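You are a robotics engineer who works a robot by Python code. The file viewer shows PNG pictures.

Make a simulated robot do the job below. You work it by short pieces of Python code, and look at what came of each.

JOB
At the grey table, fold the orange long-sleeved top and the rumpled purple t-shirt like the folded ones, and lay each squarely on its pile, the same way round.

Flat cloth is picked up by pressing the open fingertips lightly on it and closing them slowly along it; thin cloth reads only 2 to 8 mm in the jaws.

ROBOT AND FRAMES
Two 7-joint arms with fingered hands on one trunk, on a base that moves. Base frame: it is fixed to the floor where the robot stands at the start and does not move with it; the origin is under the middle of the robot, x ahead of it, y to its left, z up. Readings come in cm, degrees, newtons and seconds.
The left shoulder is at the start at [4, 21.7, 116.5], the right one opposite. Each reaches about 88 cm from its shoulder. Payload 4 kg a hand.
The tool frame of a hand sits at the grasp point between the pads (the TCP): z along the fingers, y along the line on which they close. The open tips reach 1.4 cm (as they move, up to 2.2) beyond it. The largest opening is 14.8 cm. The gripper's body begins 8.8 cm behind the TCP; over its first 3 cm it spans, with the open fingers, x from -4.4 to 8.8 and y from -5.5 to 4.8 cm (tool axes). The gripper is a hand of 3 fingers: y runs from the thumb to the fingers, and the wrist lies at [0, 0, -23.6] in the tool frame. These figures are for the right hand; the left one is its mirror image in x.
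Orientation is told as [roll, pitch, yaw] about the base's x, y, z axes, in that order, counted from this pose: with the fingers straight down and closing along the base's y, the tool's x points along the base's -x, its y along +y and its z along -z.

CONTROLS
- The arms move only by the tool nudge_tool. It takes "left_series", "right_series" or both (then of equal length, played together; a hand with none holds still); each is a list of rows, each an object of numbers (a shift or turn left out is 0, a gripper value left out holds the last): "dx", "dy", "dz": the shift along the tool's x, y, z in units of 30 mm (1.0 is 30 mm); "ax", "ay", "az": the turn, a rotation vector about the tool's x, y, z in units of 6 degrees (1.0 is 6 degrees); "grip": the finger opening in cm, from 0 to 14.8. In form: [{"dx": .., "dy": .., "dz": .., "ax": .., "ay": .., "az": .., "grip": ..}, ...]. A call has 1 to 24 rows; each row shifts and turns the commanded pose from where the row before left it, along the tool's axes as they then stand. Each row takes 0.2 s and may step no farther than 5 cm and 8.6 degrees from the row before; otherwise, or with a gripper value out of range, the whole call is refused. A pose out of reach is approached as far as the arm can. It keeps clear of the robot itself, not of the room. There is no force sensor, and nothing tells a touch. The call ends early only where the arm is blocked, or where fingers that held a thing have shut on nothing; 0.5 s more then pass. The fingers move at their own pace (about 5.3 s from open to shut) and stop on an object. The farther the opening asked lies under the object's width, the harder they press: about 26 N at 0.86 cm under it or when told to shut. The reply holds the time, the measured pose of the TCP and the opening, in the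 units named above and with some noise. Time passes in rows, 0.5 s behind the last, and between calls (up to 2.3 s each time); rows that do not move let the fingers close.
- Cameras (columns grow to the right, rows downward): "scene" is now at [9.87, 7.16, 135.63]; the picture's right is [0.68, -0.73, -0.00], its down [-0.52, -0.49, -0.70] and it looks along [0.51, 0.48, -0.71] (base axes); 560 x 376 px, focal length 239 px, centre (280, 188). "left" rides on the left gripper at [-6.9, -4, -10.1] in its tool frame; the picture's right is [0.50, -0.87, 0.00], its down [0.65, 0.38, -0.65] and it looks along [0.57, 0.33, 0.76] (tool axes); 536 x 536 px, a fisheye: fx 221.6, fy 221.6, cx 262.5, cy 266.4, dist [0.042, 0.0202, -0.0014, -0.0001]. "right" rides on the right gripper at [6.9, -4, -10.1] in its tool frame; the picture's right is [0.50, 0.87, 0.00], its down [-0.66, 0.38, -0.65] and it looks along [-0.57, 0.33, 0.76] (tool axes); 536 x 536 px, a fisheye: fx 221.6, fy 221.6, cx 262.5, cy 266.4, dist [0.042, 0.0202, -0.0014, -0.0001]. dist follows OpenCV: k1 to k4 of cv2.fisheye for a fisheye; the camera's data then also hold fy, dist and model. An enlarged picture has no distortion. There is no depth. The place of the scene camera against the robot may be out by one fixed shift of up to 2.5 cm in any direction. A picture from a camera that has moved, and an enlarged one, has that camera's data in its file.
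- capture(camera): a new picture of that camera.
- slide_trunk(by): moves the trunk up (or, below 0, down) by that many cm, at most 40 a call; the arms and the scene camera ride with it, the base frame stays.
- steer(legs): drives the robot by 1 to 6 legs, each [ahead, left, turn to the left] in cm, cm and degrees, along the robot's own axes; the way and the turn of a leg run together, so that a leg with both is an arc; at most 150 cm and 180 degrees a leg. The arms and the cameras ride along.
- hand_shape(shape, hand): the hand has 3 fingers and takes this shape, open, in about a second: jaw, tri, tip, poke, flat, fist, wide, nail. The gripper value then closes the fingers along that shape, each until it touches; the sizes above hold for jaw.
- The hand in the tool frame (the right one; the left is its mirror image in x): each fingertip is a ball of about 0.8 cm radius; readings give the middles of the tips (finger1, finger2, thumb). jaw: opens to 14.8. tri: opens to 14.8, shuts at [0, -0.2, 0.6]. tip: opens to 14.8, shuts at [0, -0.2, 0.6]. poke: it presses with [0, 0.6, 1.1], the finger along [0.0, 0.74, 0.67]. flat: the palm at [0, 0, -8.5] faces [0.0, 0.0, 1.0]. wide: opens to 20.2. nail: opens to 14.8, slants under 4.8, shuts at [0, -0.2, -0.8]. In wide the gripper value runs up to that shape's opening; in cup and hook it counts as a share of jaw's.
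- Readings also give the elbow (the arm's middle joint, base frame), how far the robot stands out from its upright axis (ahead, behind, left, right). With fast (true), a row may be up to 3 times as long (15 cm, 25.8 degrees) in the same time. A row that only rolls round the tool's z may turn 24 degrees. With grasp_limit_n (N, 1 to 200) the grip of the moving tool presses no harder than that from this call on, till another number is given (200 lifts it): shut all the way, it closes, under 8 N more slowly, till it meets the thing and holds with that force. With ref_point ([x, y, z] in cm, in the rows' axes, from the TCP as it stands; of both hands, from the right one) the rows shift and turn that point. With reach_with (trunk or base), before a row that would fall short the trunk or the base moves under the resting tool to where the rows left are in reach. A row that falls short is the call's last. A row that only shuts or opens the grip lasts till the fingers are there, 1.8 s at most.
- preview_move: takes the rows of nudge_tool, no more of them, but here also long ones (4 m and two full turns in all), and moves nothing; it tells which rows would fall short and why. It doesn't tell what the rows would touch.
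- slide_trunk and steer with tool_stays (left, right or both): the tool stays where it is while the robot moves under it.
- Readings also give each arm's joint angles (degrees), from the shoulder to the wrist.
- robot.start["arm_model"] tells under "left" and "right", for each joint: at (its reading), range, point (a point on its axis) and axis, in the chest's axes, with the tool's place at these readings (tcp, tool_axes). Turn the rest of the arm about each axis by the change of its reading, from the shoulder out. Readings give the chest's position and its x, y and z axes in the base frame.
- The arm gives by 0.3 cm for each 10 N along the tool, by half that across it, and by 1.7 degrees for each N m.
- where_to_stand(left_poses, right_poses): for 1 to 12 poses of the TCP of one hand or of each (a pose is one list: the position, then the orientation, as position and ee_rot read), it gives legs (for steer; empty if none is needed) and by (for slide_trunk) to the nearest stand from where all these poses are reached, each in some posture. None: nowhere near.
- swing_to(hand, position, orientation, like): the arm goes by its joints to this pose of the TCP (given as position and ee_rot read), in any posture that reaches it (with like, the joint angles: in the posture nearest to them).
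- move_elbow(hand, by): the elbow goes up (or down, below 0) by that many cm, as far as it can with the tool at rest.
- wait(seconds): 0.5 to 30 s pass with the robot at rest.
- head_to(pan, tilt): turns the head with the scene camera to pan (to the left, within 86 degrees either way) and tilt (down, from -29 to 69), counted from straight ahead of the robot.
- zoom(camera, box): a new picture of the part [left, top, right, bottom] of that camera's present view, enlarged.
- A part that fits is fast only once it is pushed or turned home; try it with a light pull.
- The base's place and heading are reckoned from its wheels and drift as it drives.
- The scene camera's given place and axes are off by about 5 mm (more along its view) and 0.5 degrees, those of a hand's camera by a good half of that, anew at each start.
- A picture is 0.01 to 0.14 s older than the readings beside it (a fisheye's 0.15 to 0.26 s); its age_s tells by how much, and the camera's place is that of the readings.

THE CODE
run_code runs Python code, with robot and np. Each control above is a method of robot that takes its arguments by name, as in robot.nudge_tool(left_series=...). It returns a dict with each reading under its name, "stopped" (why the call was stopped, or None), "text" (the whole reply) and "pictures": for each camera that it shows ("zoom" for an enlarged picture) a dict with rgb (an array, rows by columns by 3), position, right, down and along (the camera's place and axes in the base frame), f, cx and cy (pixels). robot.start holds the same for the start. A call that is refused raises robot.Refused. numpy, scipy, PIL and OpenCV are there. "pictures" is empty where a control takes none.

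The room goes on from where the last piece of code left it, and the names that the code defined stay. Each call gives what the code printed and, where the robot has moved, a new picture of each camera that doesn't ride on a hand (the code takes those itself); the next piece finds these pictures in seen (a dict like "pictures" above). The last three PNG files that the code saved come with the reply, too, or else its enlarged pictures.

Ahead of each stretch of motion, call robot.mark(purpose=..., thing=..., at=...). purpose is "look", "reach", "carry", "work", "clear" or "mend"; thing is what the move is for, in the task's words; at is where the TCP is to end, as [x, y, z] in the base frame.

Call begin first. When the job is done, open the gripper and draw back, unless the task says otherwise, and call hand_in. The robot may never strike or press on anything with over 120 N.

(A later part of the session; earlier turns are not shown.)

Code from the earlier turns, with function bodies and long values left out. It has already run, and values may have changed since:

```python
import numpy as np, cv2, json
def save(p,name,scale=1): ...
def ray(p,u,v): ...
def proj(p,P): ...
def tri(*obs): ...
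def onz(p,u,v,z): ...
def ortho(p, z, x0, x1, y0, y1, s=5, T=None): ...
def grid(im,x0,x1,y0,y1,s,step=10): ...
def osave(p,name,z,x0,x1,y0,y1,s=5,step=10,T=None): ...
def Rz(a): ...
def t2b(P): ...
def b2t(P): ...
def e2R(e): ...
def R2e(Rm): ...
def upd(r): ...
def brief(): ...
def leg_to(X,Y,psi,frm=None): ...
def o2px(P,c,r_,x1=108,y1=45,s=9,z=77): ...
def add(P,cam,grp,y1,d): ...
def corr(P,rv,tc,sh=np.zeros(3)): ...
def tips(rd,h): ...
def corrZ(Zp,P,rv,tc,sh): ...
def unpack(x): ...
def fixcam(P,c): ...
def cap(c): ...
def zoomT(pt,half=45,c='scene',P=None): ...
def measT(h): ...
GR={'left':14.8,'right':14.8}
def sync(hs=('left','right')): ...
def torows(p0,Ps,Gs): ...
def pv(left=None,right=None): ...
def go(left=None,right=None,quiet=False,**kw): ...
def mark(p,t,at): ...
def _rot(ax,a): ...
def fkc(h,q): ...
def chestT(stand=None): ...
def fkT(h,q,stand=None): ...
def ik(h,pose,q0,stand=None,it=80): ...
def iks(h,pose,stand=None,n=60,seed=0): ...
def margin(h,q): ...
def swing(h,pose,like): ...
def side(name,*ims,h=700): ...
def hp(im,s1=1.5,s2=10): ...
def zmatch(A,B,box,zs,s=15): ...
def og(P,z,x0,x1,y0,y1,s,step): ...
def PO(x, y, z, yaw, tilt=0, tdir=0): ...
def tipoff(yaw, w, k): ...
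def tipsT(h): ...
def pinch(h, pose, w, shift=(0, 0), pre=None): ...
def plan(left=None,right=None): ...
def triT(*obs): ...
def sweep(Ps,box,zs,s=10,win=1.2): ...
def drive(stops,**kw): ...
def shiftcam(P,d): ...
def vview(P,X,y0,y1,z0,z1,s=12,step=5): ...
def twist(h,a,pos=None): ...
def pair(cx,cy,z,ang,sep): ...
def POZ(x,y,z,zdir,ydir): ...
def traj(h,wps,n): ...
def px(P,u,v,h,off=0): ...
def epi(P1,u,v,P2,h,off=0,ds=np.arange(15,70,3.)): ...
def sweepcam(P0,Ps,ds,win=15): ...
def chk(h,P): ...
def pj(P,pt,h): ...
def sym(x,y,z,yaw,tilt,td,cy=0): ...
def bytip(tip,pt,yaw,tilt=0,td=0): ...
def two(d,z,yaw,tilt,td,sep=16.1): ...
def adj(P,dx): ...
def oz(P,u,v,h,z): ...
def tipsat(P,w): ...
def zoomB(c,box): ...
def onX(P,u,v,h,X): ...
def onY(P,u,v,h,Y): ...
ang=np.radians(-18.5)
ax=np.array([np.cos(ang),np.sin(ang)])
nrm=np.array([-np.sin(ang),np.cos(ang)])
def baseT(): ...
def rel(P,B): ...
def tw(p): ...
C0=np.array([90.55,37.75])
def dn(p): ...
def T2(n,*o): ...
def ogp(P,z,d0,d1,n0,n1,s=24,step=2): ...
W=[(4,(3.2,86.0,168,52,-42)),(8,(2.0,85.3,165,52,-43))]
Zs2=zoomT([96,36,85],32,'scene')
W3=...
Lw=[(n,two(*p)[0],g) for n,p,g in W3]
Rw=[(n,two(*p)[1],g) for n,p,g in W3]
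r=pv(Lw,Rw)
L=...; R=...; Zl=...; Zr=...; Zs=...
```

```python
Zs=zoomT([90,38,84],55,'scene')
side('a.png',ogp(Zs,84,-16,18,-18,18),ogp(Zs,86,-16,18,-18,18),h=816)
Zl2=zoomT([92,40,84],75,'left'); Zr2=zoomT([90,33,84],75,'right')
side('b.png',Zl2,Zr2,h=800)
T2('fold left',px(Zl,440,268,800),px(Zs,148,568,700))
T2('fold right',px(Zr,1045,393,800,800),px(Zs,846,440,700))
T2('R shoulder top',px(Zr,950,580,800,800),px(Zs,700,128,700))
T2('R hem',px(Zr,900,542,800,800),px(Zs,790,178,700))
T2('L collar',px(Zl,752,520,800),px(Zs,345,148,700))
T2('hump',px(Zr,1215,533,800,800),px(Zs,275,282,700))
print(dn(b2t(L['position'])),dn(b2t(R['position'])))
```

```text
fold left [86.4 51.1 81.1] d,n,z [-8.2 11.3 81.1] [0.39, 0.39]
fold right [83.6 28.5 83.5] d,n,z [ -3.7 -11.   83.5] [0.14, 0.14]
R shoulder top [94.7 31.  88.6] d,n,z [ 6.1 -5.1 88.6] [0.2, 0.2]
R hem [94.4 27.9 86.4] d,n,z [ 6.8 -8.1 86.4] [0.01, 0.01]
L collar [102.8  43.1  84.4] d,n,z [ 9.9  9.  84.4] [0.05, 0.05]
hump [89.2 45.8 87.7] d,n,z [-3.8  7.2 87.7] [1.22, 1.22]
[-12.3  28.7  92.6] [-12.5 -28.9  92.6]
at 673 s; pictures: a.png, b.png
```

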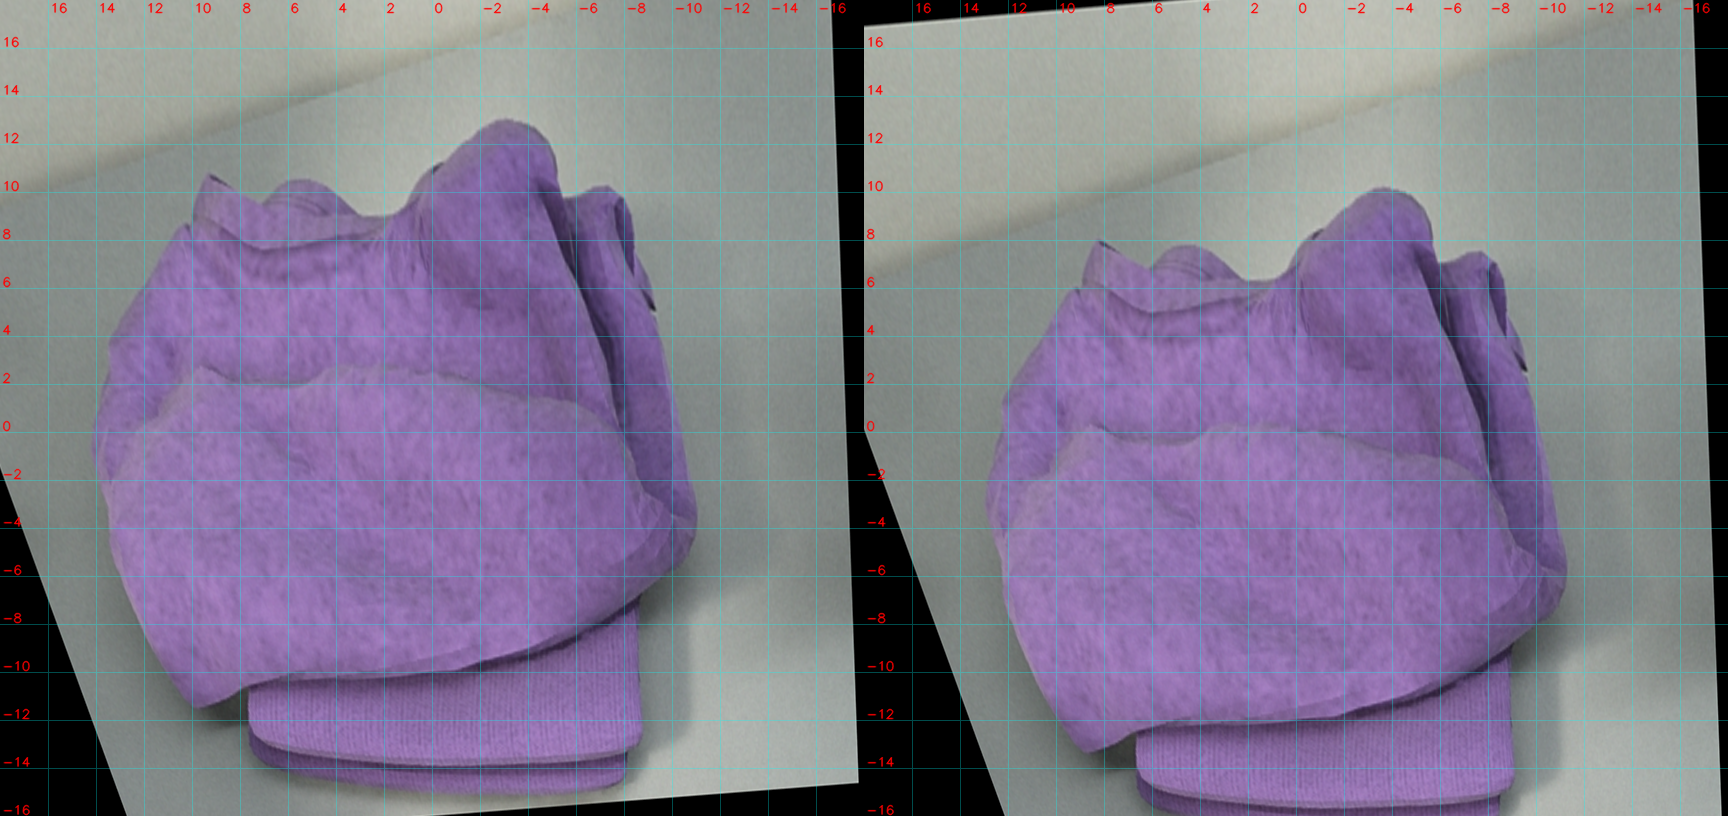

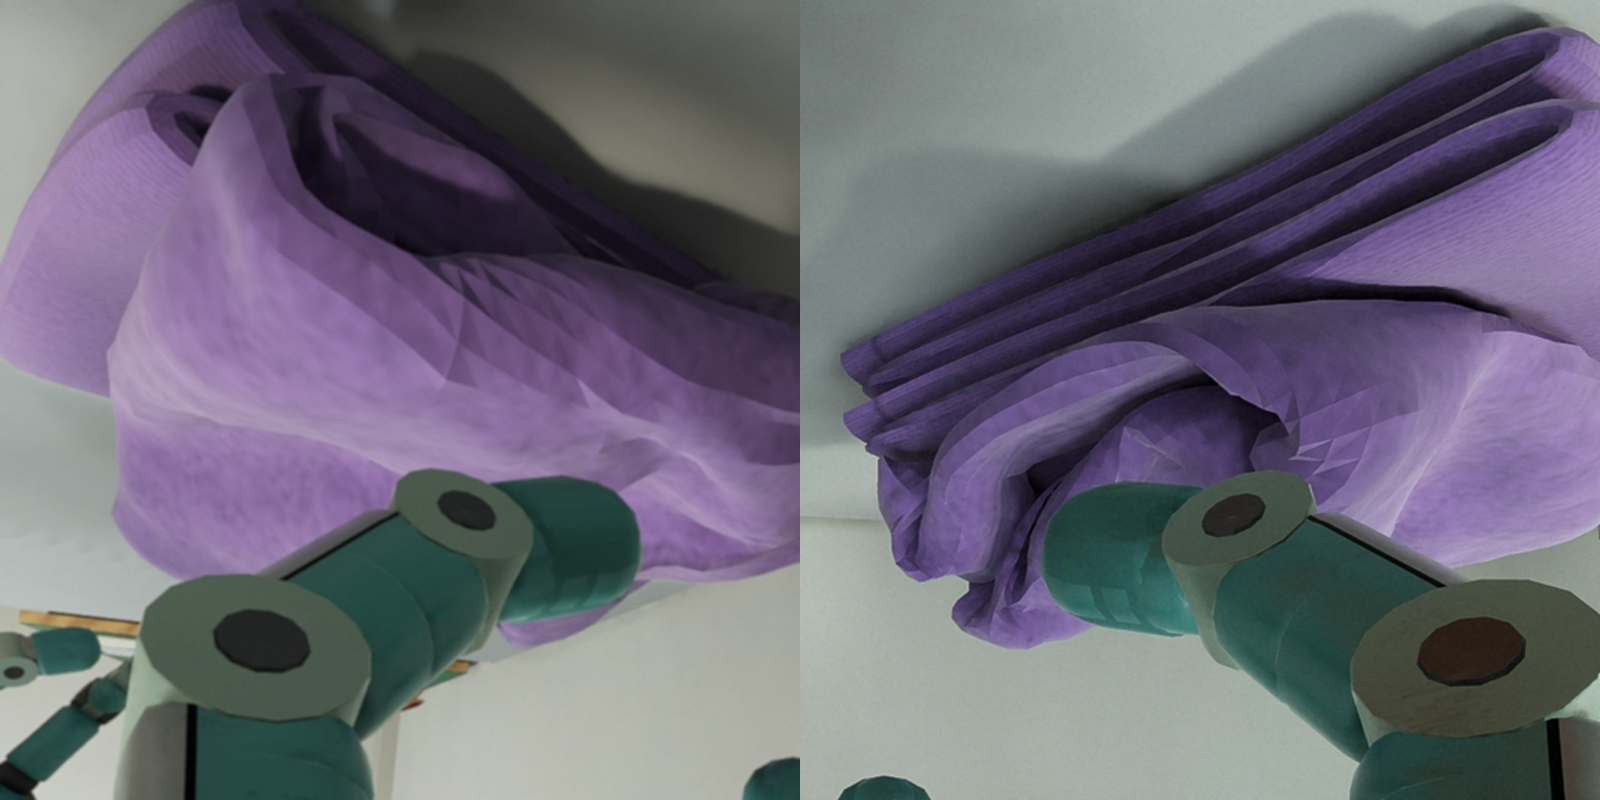

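```python
A0=np.degrees(ang)
def PP(d,n,z,yaw,tilt,td): return PO(*(C0+ax*d+nrm*n),z,yaw+A0,tilt,td+A0)
def tdn(P,w): return [dn(t).tolist() for t in tipsat(P,w)]
am=robot.start['arm_model']
print([j['range'] for j in (am['right']['joints'] if isinstance(am['right'],dict) and 'joints' in am['right'] else [])] or am['right'])
Zl_a,Zr_a,Zs_a=Zl2,Zr2,Zs
for yl,yr in ((220,-35),(220,85)):
    Lw=[(10,PP(-10,16,86,yl,58,-50)),(14,PP(-5.8,9.5,84,yl,58,-50)),(24,PP(7,9,101,yl+15,65,-30)),(34,PP(-8.3,9,84.5,yl,58,-50))]
    Rw=[(10,PP(-7,-16,86,yr,58,55)),(14,PP(-2.8,-9,84,yr,58,55)),(24,PP(7,-9,101,yr-15,65,35)),(34,PP(-8.3,-9,84.5,yr,58,55))]
    r=pv(Lw,Rw)
```

```text
{'at': [102.51, 12.05, -74.17, 107.21, -119.47, 129.98, 142.2], 'range': [[-66.0, 170.0], [-23.0, 147.0], [-147.0, 147.0], [2.0, 144.0], [-164.0, 164.0], [-164.0, 164.0], [-172.0, 172.0]], 'point': [[3.6, -14.85, 0.07], [3.6, -21.87, 0.06], [14.05, -24.16, 2.41], [38.85, -26.68, 8.84], [40.35, -17.91, 11.81], [37.47, 0.22, 16.24], [37.5, 0.24, 10.74]], 'axis': [[0.0, -1.0, -0.0018], [0.22, 0.0018, -0.9755], [0.954, -0.2092, 0.2148], [-0.2672, -0.2684, 0.9255], [-0.1524, 0.9601, 0.2345], [-0.6797, 0.5355, -0.5013], [0.0046, 0.0037, -1.0]], 'slides': [False, False, False, False, False, False, False], 'tcp': [37.58, 0.31, -7.32], 'tool_axes': [[-1.0, 0.0042, -0.0046], [0.0041, 1.0, 0.0038], [0.0046, 0.0037, -1.0]]}
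left max step 3.3 max turn 8.1
right max step 3.3 max turn 7.7
every row is in reach
left fingertips at the last pose, as now bent (base frame): [[56.6, 76.8, 85.6], [60.6, 81.1, 85.5], [56.7, 80.8, 81.4]]
right fingertips at the last pose, as now bent (base frame): [[57.5, 64.5, 85.6], [62.7, 61.8, 85.6], [58.9, 60.9, 81.3]]
left max step 2.6 max turn 5.9
right max step 2.6 max turn 7.8
every row is in reach
left fingertips at the last pose, as now bent (base frame): [[56.6, 76.9, 85.6], [60.6, 81.1, 85.6], [56.7, 80.8, 81.4]]
right fingertips at the last pose, as now bent (base frame): [[58.9, 60.9, 81.4], [57.6, 64.7, 85.6], [62.6, 61.9, 85.6]]
at 673 s; pictures: scene
```

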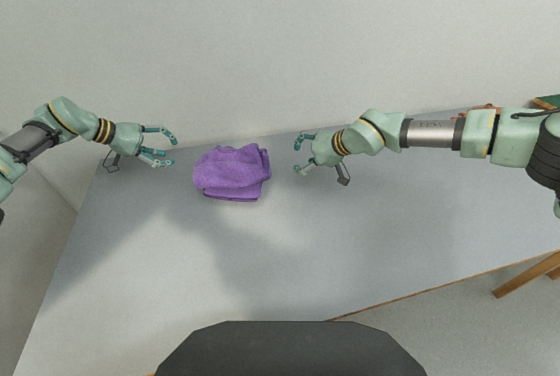

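```python
mark('mend','folded purple t-shirt: take it by the fold corners',PP(-5.8,9.5,84,220,58,-50))
Lw=[(6,PP(-8,18.5,88.5,198,53,-50),6.0),(12,PP(-10,15.8,86,220,58,-50),6.0)]
Rw=[(6,PP(-5.5,-18.5,88.5,50,53,52),6.0),(12,PP(-6.8,-15.5,86,85,58,55),6.0)]
r=pv(Lw,Rw)
if 'every row' in r['text']:
    go(Lw,Rw)
    L=cap('left'); R=cap('right')
    Zl=zoomT([*(C0+ax*-5+nrm*10),83.5],85,'left'); Zr=zoomT([*(C0+ax*-3+nrm*-9),83.5],85,'right'); Zs=zoomT([89,38,84],60,'scene')
    side('a.png',Zl,Zr,h=800); side('c.png',Zs,h=700); side('b.png',L,R,h=700)
    print(dn(b2t(L['position'])),dn(b2t(R['position'])))
```

```text
left max step 1.3 max turn 7.0
right max step 0.9 max turn 8.2
every row is in reach
left fingertips at the last pose, as now bent (base frame): [[54.2, 83.5, 87.1], [58.2, 87.7, 87.0], [54.3, 87.4, 82.9]]
right fingertips at the last pose, as now bent (base frame): [[61.0, 54.5, 82.9], [59.7, 58.3, 87.1], [64.8, 55.5, 87.1]]
left T [86.11 55.84 86.02] [  58.1   -0.1 -158.7] w 6.07 q [65.9, 58.6, -78.3, 73.9, -57.1, 47.7, 97.2] elb [ 53.  85. 105.]
right T [79.07 25.12 86.  ] [-38.9 -47.2  84.2] w 6.08 q [85.6, 30.3, -110.7, 92.1, -148.0, 16.6, 110.0] elb [ 44.  -4. 110.]
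t 676.9 base T [17.5 41.7] -14.3 chest z 113.25 stopped None
left err [ 0.03 -0.07  0.02  0.1  -0.1  -0.2 ] tips [[-3.22, 1.89, 0.56], [3.32, 1.95, 0.62], [0.02, -3.88, 0.57]]
right err [-0.12 -0.09  0.   -0.23  0.06  0.25] tips [[3.18, 1.9, 0.63], [-3.22, 1.89, 0.53], [0.01, -3.79, 0.58]]
[-22.   19.5  88.3] [ -7.7 -28.5  88. ]
at 677 s; pictures: scene, a.png, c.png, b.png
```

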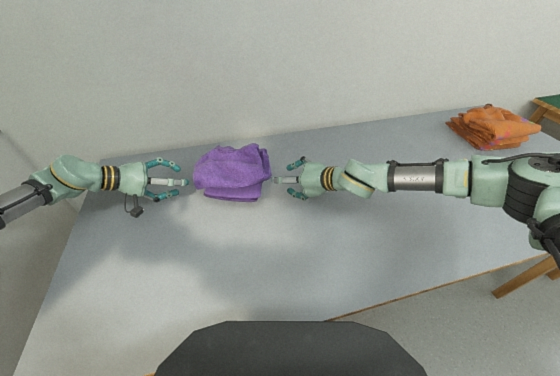

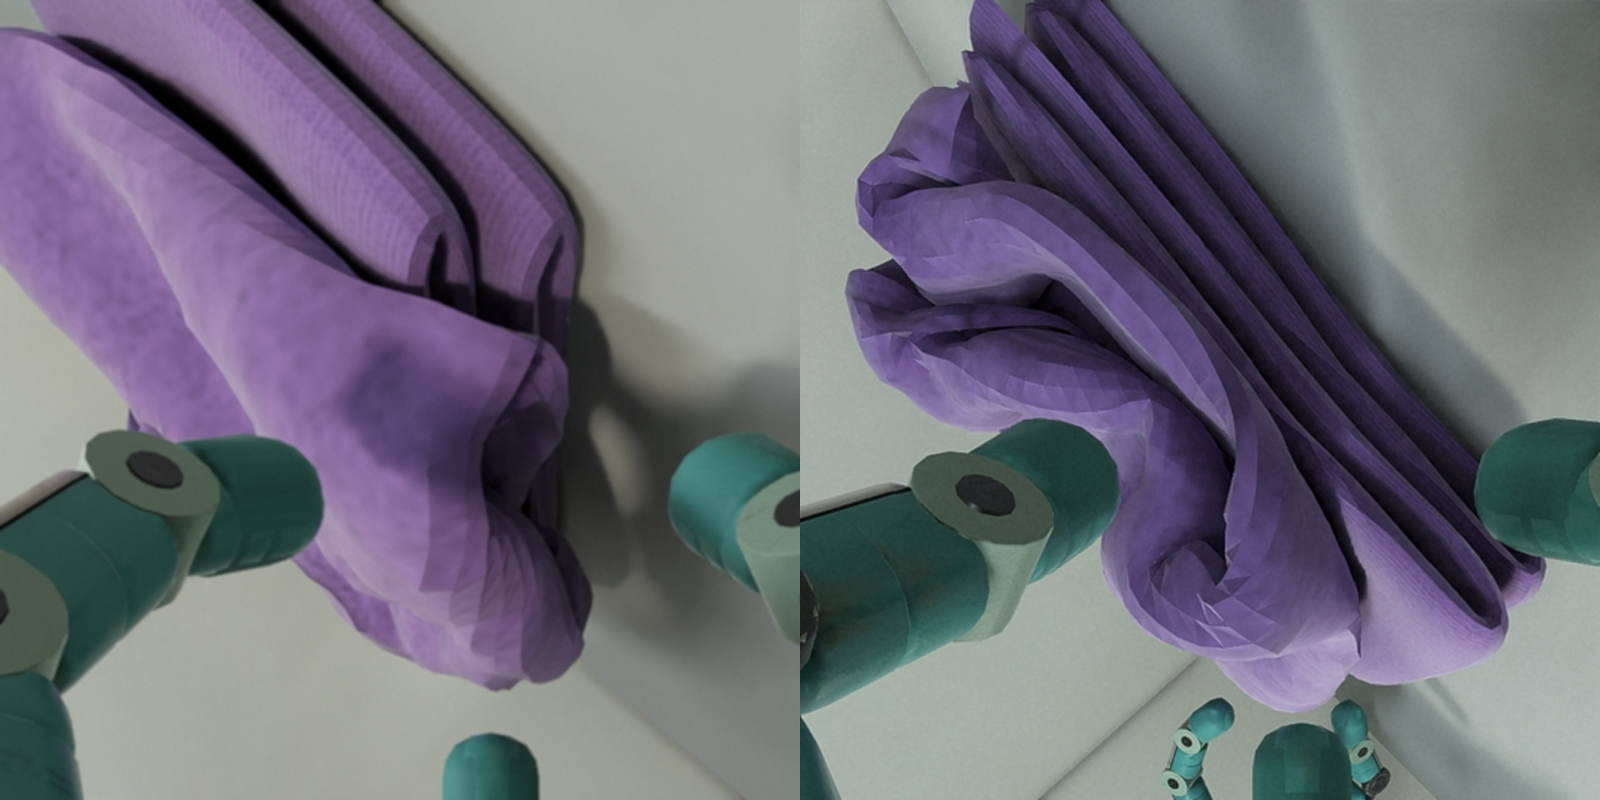

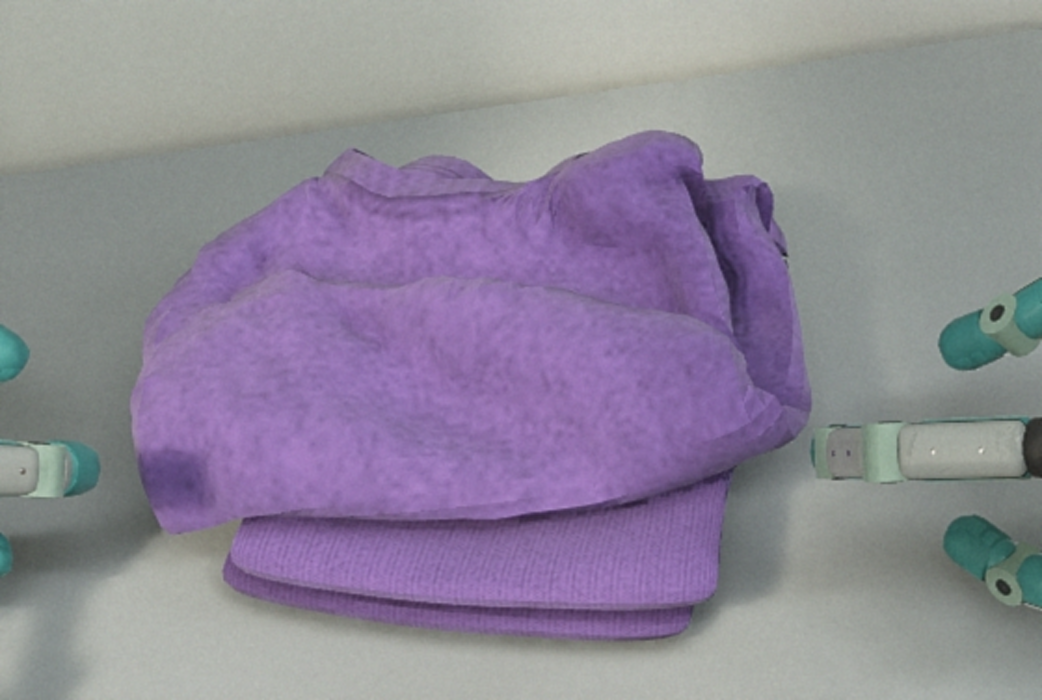

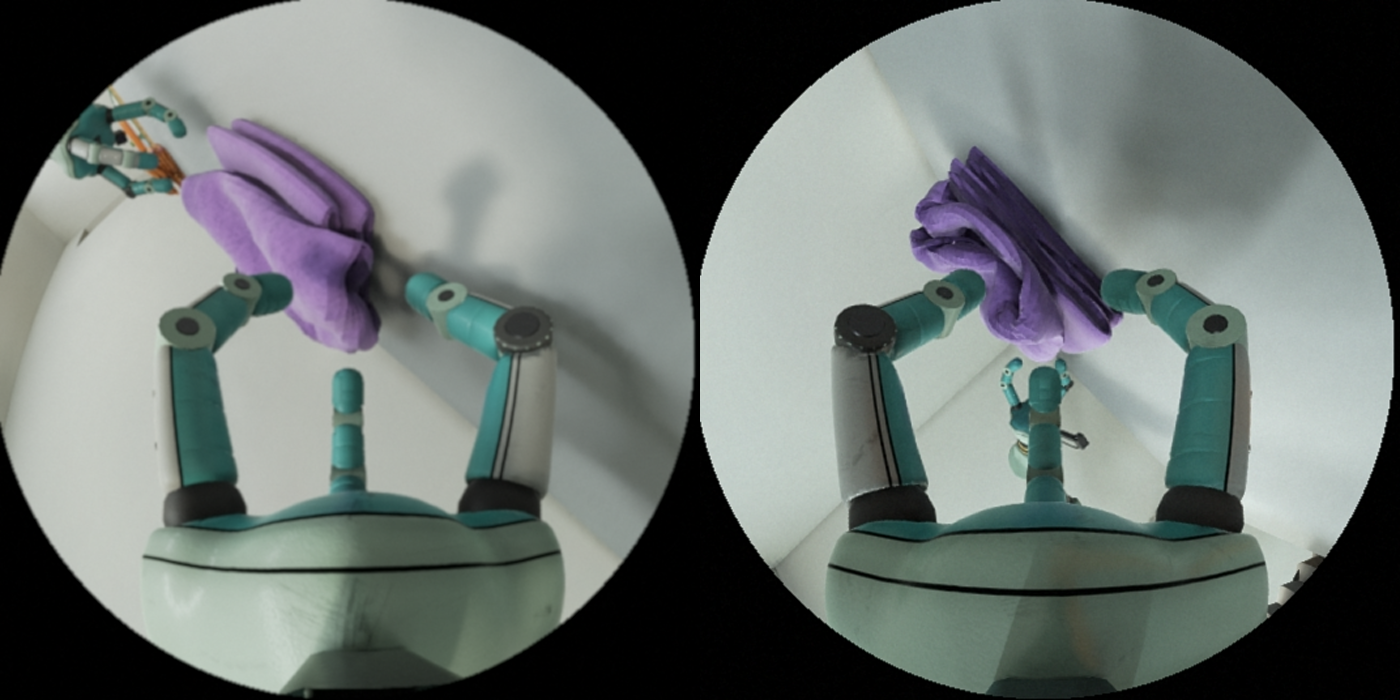

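```python
def onN(P,u,v,h,N):
    k=np.asarray(P['rgb']).shape[0]/h; z0=b2t(P['position'])[2]
    a=b2t(onz(P,u*k,v*k,z0-3.)); c=b2t(P['position'])
    f=lambda p: np.array([(p[:2]-C0)@ax,(p[:2]-C0)@nrm,p[2]]); a=f(a); c=f(c); t=(N-c[1])/(a[1]-c[1]); return (c+t*(a-c)).round(1)
T2('L ear',px(Zl,543,338,800),px(Zs,168,533,700))
T2('L ear b',px(Zl,543,338,800),px(Zl_a,250,80,800))
T2('L mouth top',px(Zl,487,430,800),px(Zl_a,300,180,800))
T2('L mouth far',px(Zl,490,505,800),px(Zl_a,420,255,800))
T2('L bottom edge',px(Zl,560,440,800),px(Zl_a,400,110,800))
T2('pile NL top',px(Zl,438,216,800),px(Zl_a,160,100,800))
T2('R notch',px(Zr,1228,545,800,800),px(Zr_a,1285,420,800,800))
T2('R hem-edge',px(Zr,1240,420,800,800),px(Zr_a,1200,360,800,800))
for N in (-10,-11):
    print(N,[onN(Zr,u-800,v,800,N).tolist() for u,v in ((1280,430),(1330,530),(1355,600),(1290,655),(1200,650),(1130,600),(1105,540),(1228,545))])
```

```text
L ear [86.2 51.5 81.1] d,n,z [-8.5 11.7 81.1] [0.24, 0.24]
L ear b [86.3 51.5 81.5] d,n,z [-8.4 11.7 81.5] [0.25, 0.25]
L mouth top [87.2 51.5 83.1] d,n,z [-7.5 12.  83.1] [0.11, 0.11]
L mouth far [89.2 51.1 83.5] d,n,z [-5.5 12.2 83.5] [0.13, 0.13]
L bottom edge [88.6 51.7 81.6] d,n,z [-6.3 12.6 81.6] [0.06, 0.06]
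pile NL top [84.7 49.  81.2] d,n,z [-9.1  8.8 81.2] [0.04, 0.04]
R notch [84.4 32.5 84.7] d,n,z [-4.2 -6.9 84.7] [0.24, 0.24]
R hem-edge [87.2 33.  82. ] d,n,z [-1.7 -5.6 82. ] [0.23, 0.23]
-10 [[-3.7, -10.0, 82.5], [-6.0, -10.0, 83.2], [-7.5, -10.0, 83.8], [-7.4, -10.0, 85.6], [-6.1, -10.0, 87.0], [-4.3, -10.0, 87.4], [-3.0, -10.0, 86.9], [-4.8, -10.0, 85.0]]
-11 [[-3.9, -11.0, 82.8], [-6.1, -11.0, 83.4], [-7.5, -11.0, 84.0], [-7.4, -11.0, 85.8], [-6.2, -11.0, 87.0], [-4.5, -11.0, 87.4], [-3.3, -11.0, 87.0], [-5.0, -11.0, 85.2]]
at 677 s; pictures: none, as the robot has not moved
```

```python
GL=PP(-7.5,9.6,83.55,60,68,-60); GRp=PP(-6.8,-7.45,85.05,132,62,72)
print(tdn(GL,6.5),tdn(GRp,7.3))
Lw=[(10,PP(-10.2,15.6,86.2,145,62,-55),6.5),(21,PP(-9.8,14.2,84.0,63,68,-60),6.5),(23,PP(-9.4,13.2,83.55,60,68,-60),6.5),(28,GL,6.5)]
Rw=[(10,PP(-7.6,-14.4,85.6,108,60,63),7.3),(21,PP(-8.2,-12.6,85.05,132,62,72),7.3),(23,PP(-8.0,-11.8,85.05,132,62,72),7.3),(28,GRp,7.3)]
ext=lambda W,ps:W+[(W[-1][0]+10*(i+1),p) for i,p in enumerate(ps)]
r=pv(ext(Lw,[PP(7,9,101,90,70,-30),PP(-7.5,8.5,84.5,65,65,-55)]),ext(Rw,[PP(7,-9,101,95,68,35),PP(-7.5,-8.5,84.5,120,65,60)]))
```

```text
[[-10.8, 7.1, 83.3], [-6.1, 11.3, 80.1], [-4.8, 9.0, 86.6]] [[-5.0, -9.3, 81.4], [-10.8, -5.6, 84.8], [-4.0, -5.9, 88.2]]
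left max step 2.7 max turn 7.6
right max step 2.7 max turn 4.4
every row is in reach
left fingertips at the last pose, as now bent (base frame): [[59.3, 81.4, 81.3], [56.0, 76.6, 84.2], [61.2, 79.3, 87.2]]
right fingertips at the last pose, as now bent (base frame): [[61.5, 61.1, 81.3], [57.0, 64.6, 84.2], [62.7, 63.6, 87.2]]
at 677 s; pictures: scene
```

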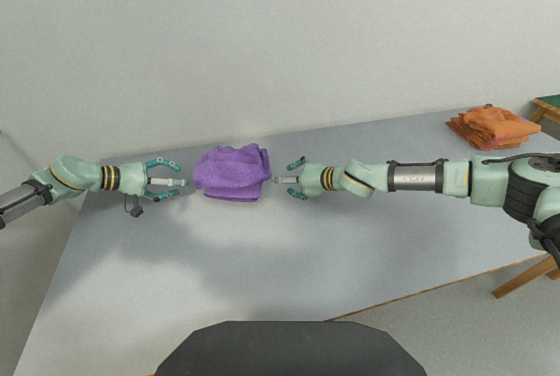

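```python
go(Lw,Rw)
L=cap('left'); R=cap('right')
Zl=zoomT(GL[:3],95,'left'); Zr=zoomT(GRp[:3],95,'right'); Zs=zoomT([89,38,84],60,'scene')
side('a.png',Zl,Zr,h=800); side('c.png',Zs,h=700)
print([dn(t).tolist() for t in tipsT('left')],[dn(t).tolist() for t in tipsT('right')])
```

```text
left T [86.62 49.17 83.58] [-65.1  27.6  23.9] w 6.43 q [52.6, 43.4, -53.6, 57.5, -66.2, 65.9, -72.1] elb [55. 78. 98.]
right T [81.71 32.72 85.04] [-58.5 -26.3 128.3] w 7.32 q [89.8, 15.1, -125.8, 72.1, -141.3, -16.1, 94.0] elb [ 49.   4. 111.]
t 685.6 base T [17.5 41.7] -14.3 chest z 113.2 stopped None
left err [ 0.13 -0.07  0.03 -0.11 -0.02  0.2 ] tips [[-3.45, 2.01, 0.58], [3.36, 1.96, 0.67], [-0.04, -4.05, 0.6]]
right err [-0.03 -0.12 -0.01 -0.05 -0.1  -0.03] tips [[3.79, 2.22, 0.55], [-3.89, 2.12, 0.61], [0.02, -4.36, 0.57]]
[[-6.0, 11.2, 80.1], [-10.4, 7.1, 83.3], [-4.7, 9.0, 86.6]] [[-5.1, -9.5, 81.4], [-10.8, -5.7, 84.9], [-4.0, -6.1, 88.1]]
at 686 s; pictures: scene, a.png, c.png
```

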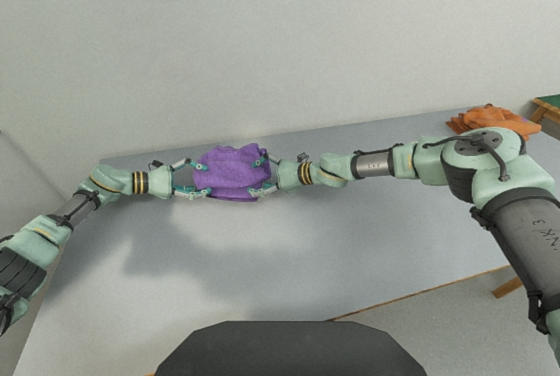

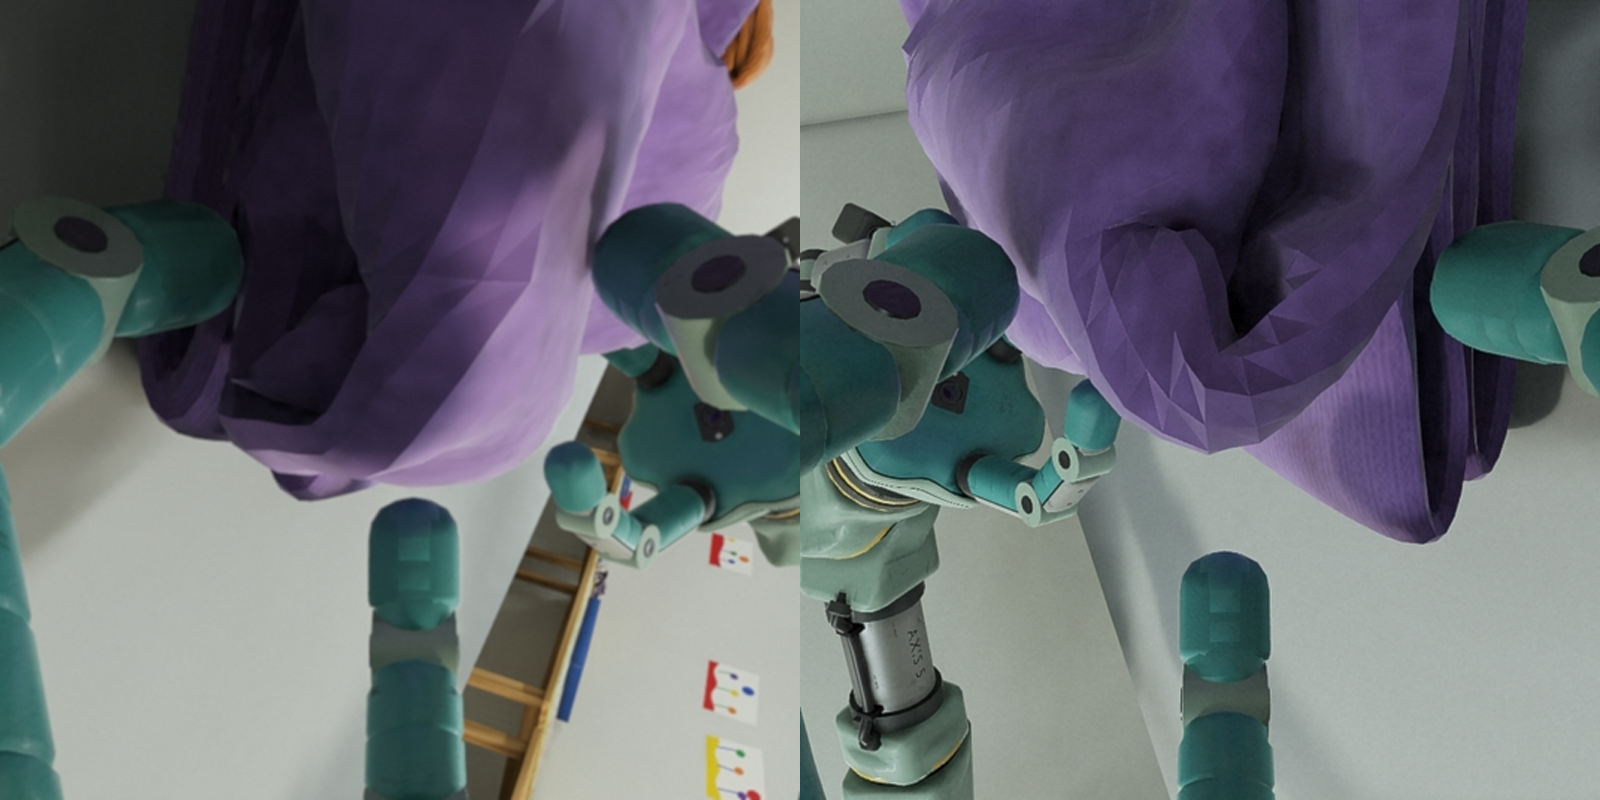

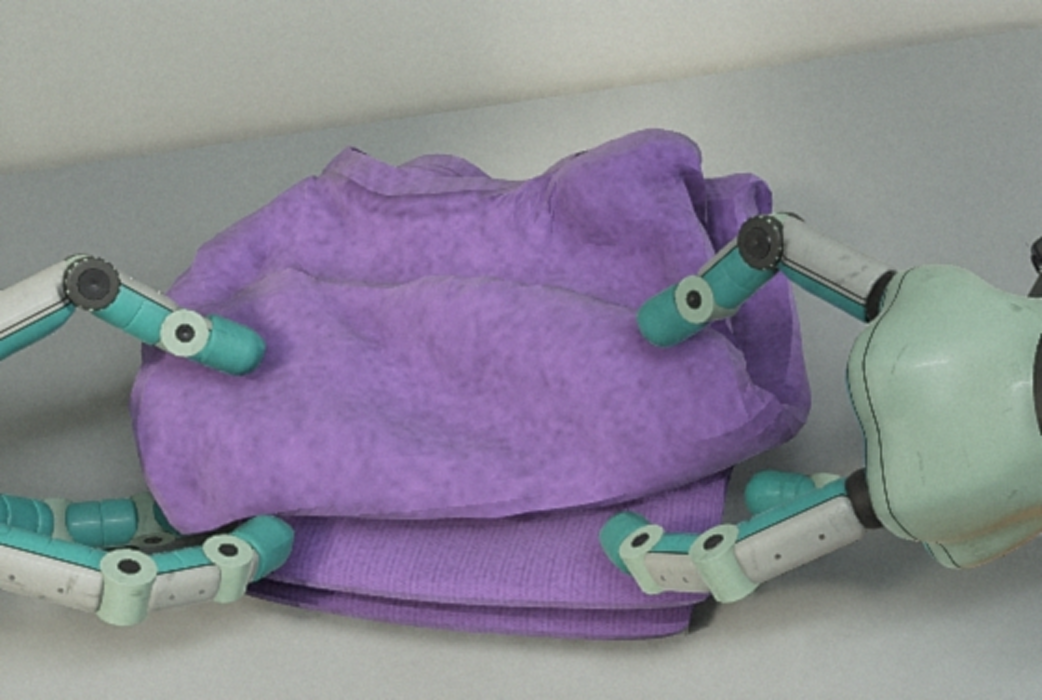

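```python
GL2=PP(-6.3,9.9,83.9,60,68,-60); GR2=PP(-4.9,-7.9,84.9,132,62,72)
Lw=[(1,GL,0),(12,GL2,0),(17,GL2,0)]
Rw=[(1,GRp,0),(13,GR2,0),(17,GR2,0)]
r=pv(Lw,Rw)
if 'every row' in r['text']:
    go(Lw,Rw); GR['left']=GR['right']=0
    Zl=zoomT(GL2[:3],95,'left'); Zr=zoomT(GR2[:3],95,'right'); Zs=zoomT([89,38,84],60,'scene')
    side('a.png',Zl,Zr,h=800); side('c.png',Zs,h=700)
    print([dn(t).tolist() for t in tipsT('left')],[dn(t).tolist() for t in tipsT('right')])
```

```text
left max step 0.2 max turn 0.0
right max step 0.2 max turn 0.0
every row is in reach
left fingertips at the last pose, as now bent (base frame): [[60.7, 82.9, 80.4], [56.6, 78.3, 83.6], [62.2, 80.8, 86.9]]
right fingertips at the last pose, as now bent (base frame): [[64.6, 61.7, 81.3], [58.5, 64.9, 84.7], [65.3, 65.3, 88.0]]
left T [87.81 49.08 83.92] [-65.1  27.7  23.9] w 0.61 q [54.8, 41.5, -54.2, 52.8, -66.7, 68.5, -74.2] elb [56. 77. 98.]
right T [83.37 31.83 84.93] [-58.6 -26.3 128.4] w 0.0 q [90.0, 12.9, -128.7, 65.8, -140.0, -22.1, 98.3] elb [ 49.   5. 111.]
t 693.0 base T [17.5 41.7] -14.3 chest z 113.2 stopped None
left err [ 0.09 -0.06  0.02 -0.11  0.08  0.2 ] tips [[-1.25, 0.95, 0.34], [0.78, 0.67, 0.66], [-0.03, -0.99, 0.69]]
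right err [-0.03  0.02  0.03 -0.15 -0.1   0.07] tips [[2.13, 1.16, 0.31], [-0.23, 0.82, 0.93], [-0.03, -0.21, 0.65]]
[[-5.7, 10.4, 82.4], [-6.8, 8.8, 83.5], [-5.3, 9.3, 84.4]] [[-3.9, -9.0, 83.0], [-5.3, -7.2, 84.0], [-4.7, -7.3, 84.8]]
at 693 s; pictures: scene, a.png, c.png
```

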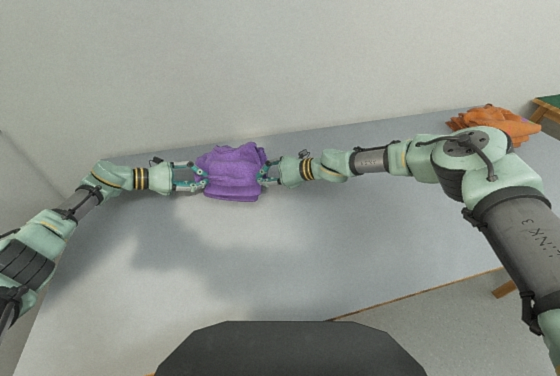

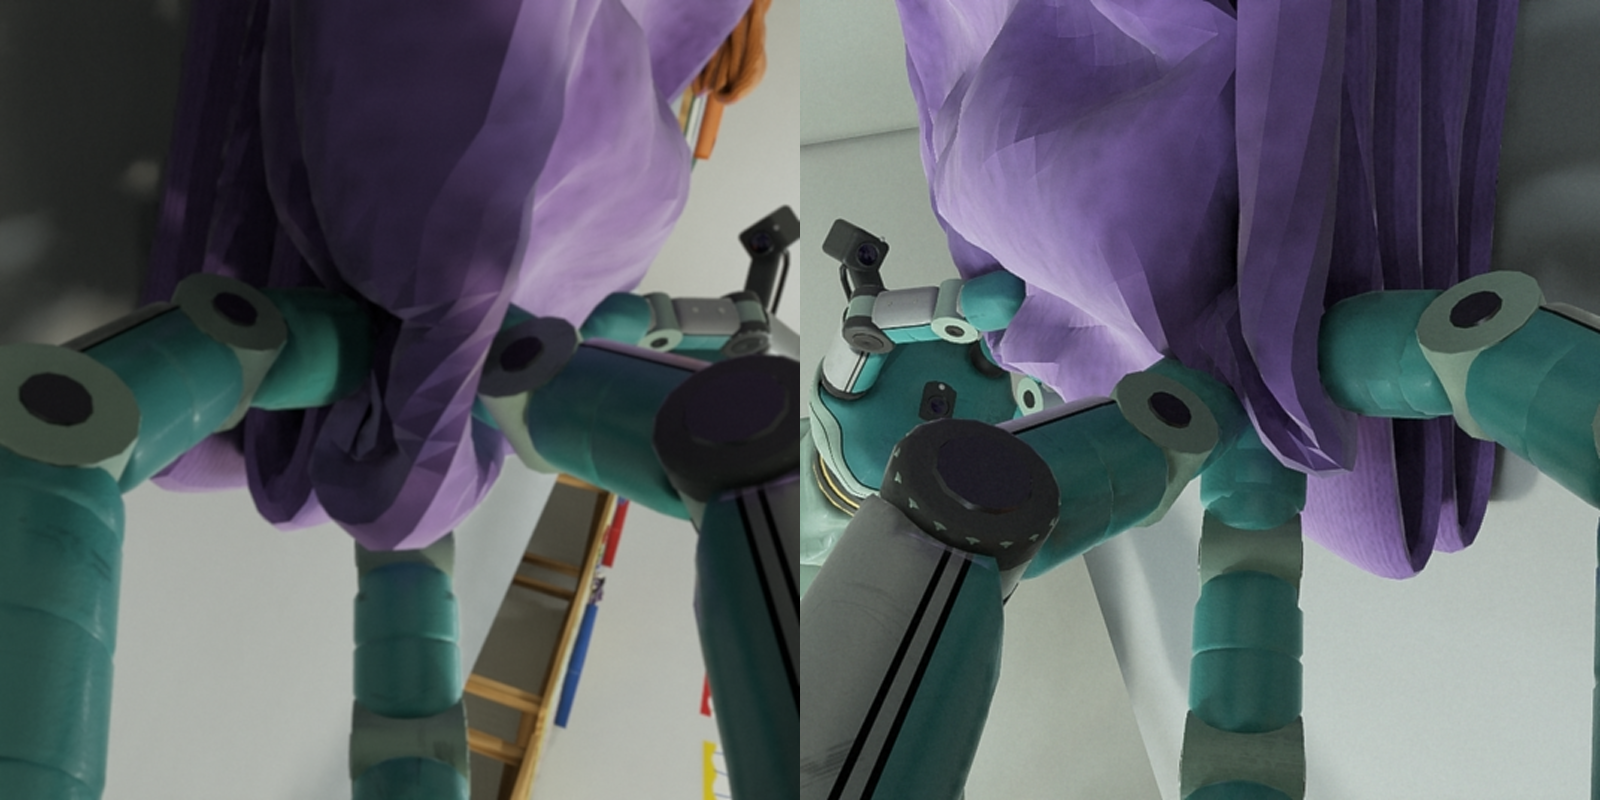

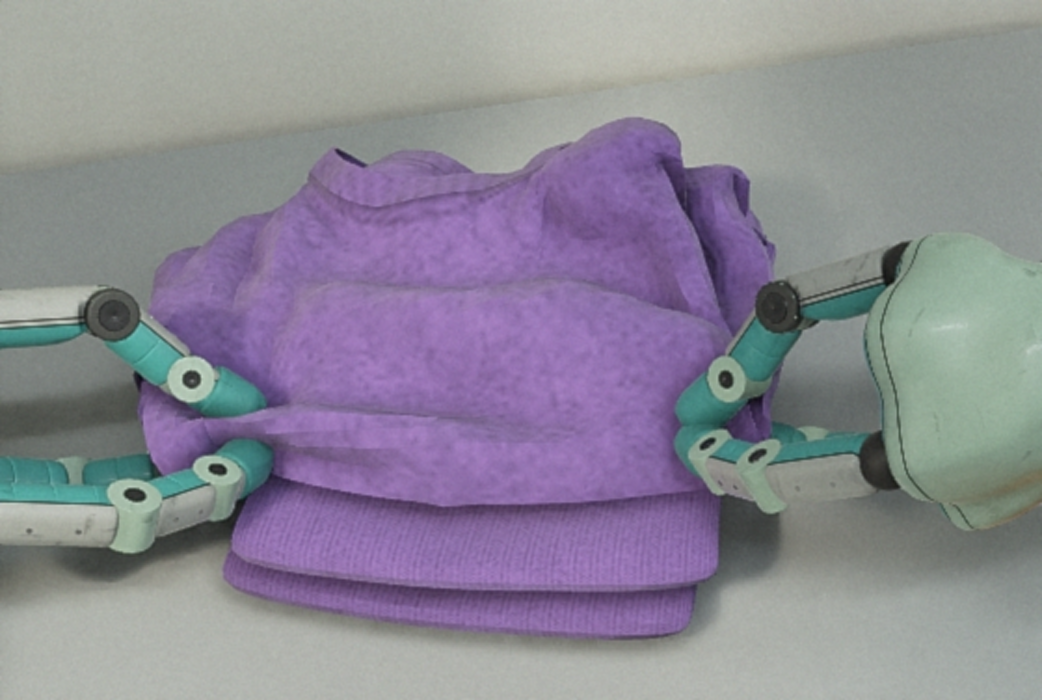

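```python
T2('top tee NR',px(Zr,1415,572,800,800),px(Zs,712,572,700))
T2('low tee NR',px(Zr,1465,548,800,800),px(Zs,690,625,700))
T2('top tee NL',px(Zl,280,525,800),px(Zs,234,552,700))
L=cap('left'); R=cap('right')
Zr3=zoomT([*(C0+ax*-3+nrm*-8.5),82],55,'right'); Zl3=zoomT([*(C0+ax*-5+nrm*9),82],55,'left')
f=lambda Z:np.clip((np.asarray(Z['rgb'])/255.)**0.65*255,0,255)
side('a.png',f(Zl3),f(Zr3),h=800); side('b.png',f(L),f(R),h=800)
```

```text
top tee NR [79.2 33.  81.1] d,n,z [-9.3 -8.1 81.1] [0.03, 0.03]
low tee NR [78.8 34.  79.1] d,n,z [-10.   -7.3  79.1] [0.02, 0.02]
top tee NL [84.3 48.9 81.4] d,n,z [-9.5  8.6 81.4] [0.3, 0.3]
at 693 s; pictures: a.png, b.png
```

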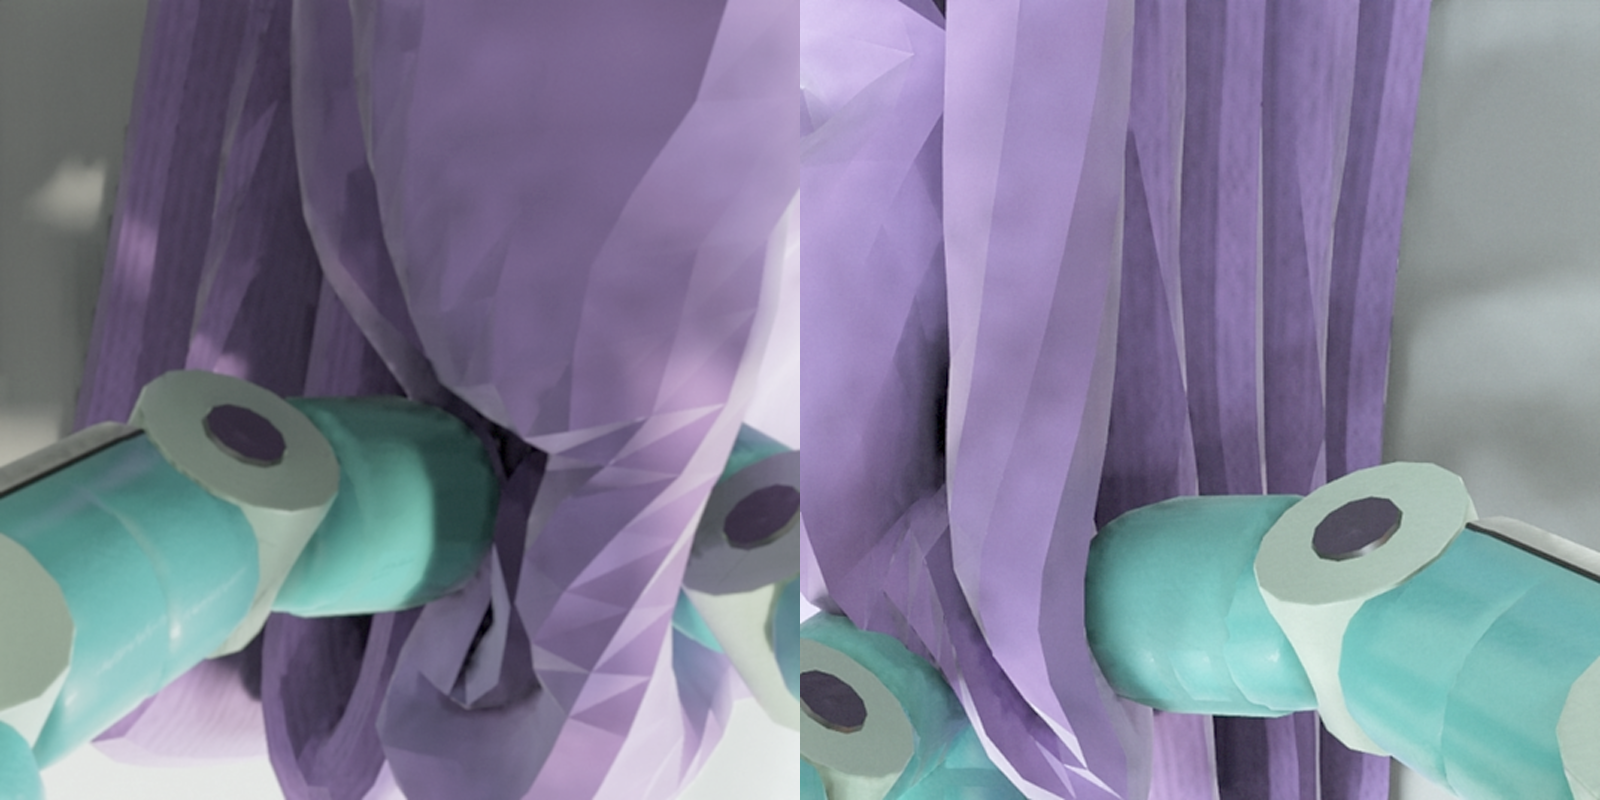

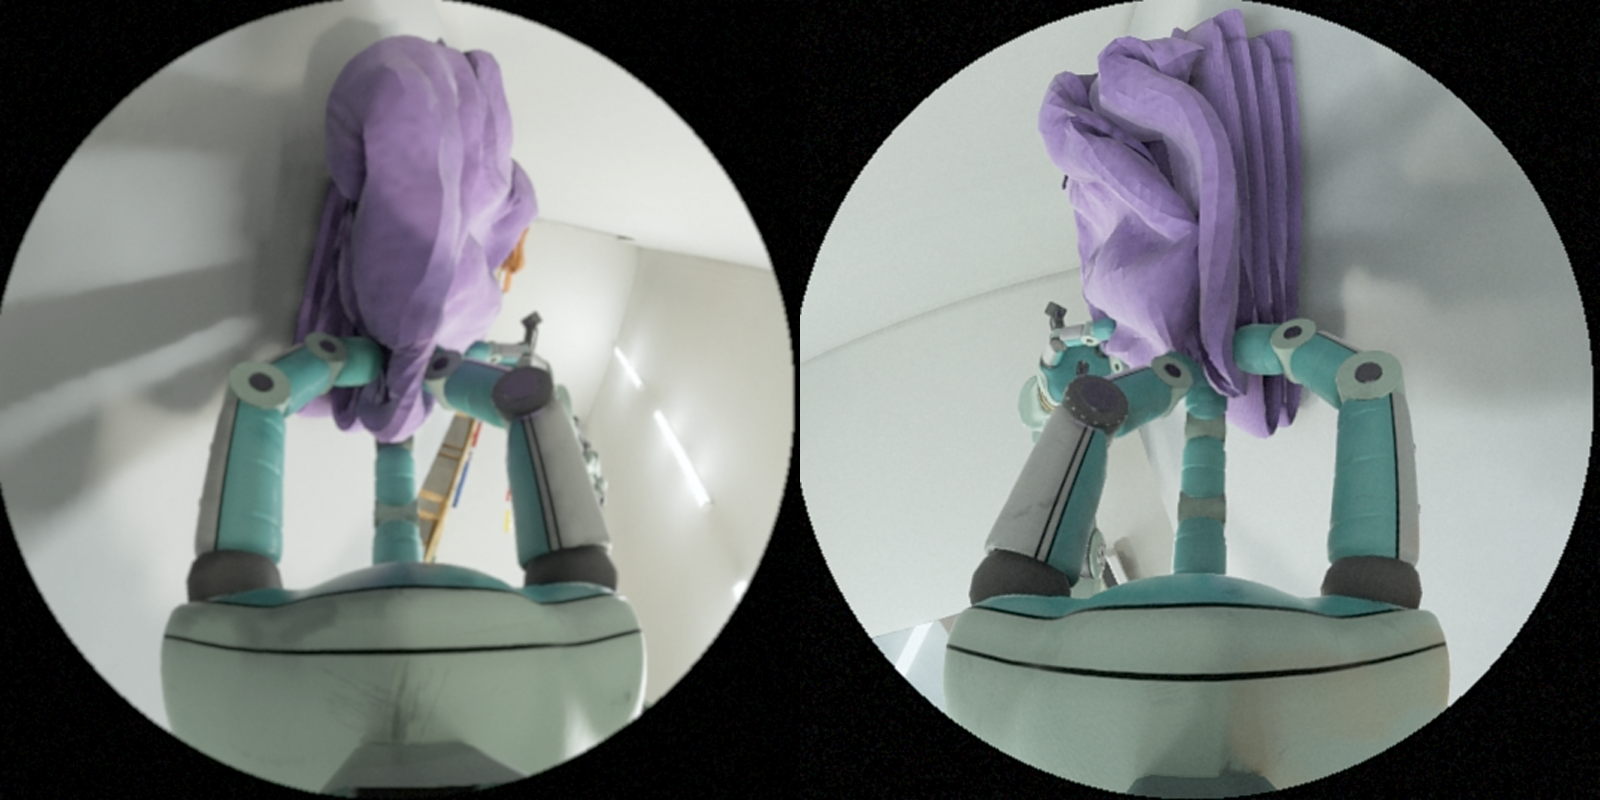

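```python
mark('mend','folded purple t-shirt: let it hang straight',PP(4,9,103,75,70,-40))
Lw=[(3,PP(-6.0,9.8,86.2,60,68,-60)),(8,PP(-3.6,9.4,92,65,69,-54))]
Rw=[(3,PP(-4.9,-8.0,87.1,131,62,71)),(8,PP(-3.2,-8.4,92.2,120,65,60))]
r=pv(Lw,Rw)
if 'every row' in r['text']:
    go(Lw,Rw)
    L=cap('left'); R=cap('right'); Zs=zoomT([89,38,87],60,'scene')
    side('a.png',f(L),f(R),h=800); side('c.png',Zs,h=700)
```

```text
left max step 1.6 max turn 1.7
right max step 1.4 max turn 3.2
every row is in reach
left fingertips at the last pose, as now bent (base frame): [[62.7, 81.5, 90.5], [61.8, 79.8, 91.5], [63.2, 80.5, 92.5]]
right fingertips at the last pose, as now bent (base frame): [[65.3, 62.1, 90.2], [64.1, 63.8, 91.4], [64.8, 63.7, 92.1]]
left T [90.2  47.76 91.96] [-66.1  26.8  28.7] w 0.61 q [60.5, 44.5, -54.6, 62.7, -69.9, 59.9, -56.4] elb [ 57.  78. 101.]
right T [84.85 30.77 92.27] [-61.8 -26.9 117.9] w 0.0 q [92.2, 19.6, -115.4, 79.2, -140.8, 2.1, 87.3] elb [ 48.   1. 113.]
t 695.2 base T [17.5 41.7] -14.3 chest z 113.2 stopped None
left err [ 0.08 -0.05 -0.04  0.2  -0.11 -0.04] tips [[-1.25, 0.95, 0.34], [0.78, 0.67, 0.66], [-0.03, -0.99, 0.69]]
right err [ 0.   -0.03  0.07 -0.1   0.05  0.11] tips [[2.13, 1.16, 0.31], [-0.13, 0.74, 0.83], [-0.03, -0.21, 0.65]]
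at 695 s; pictures: scene, a.png, c.png
```

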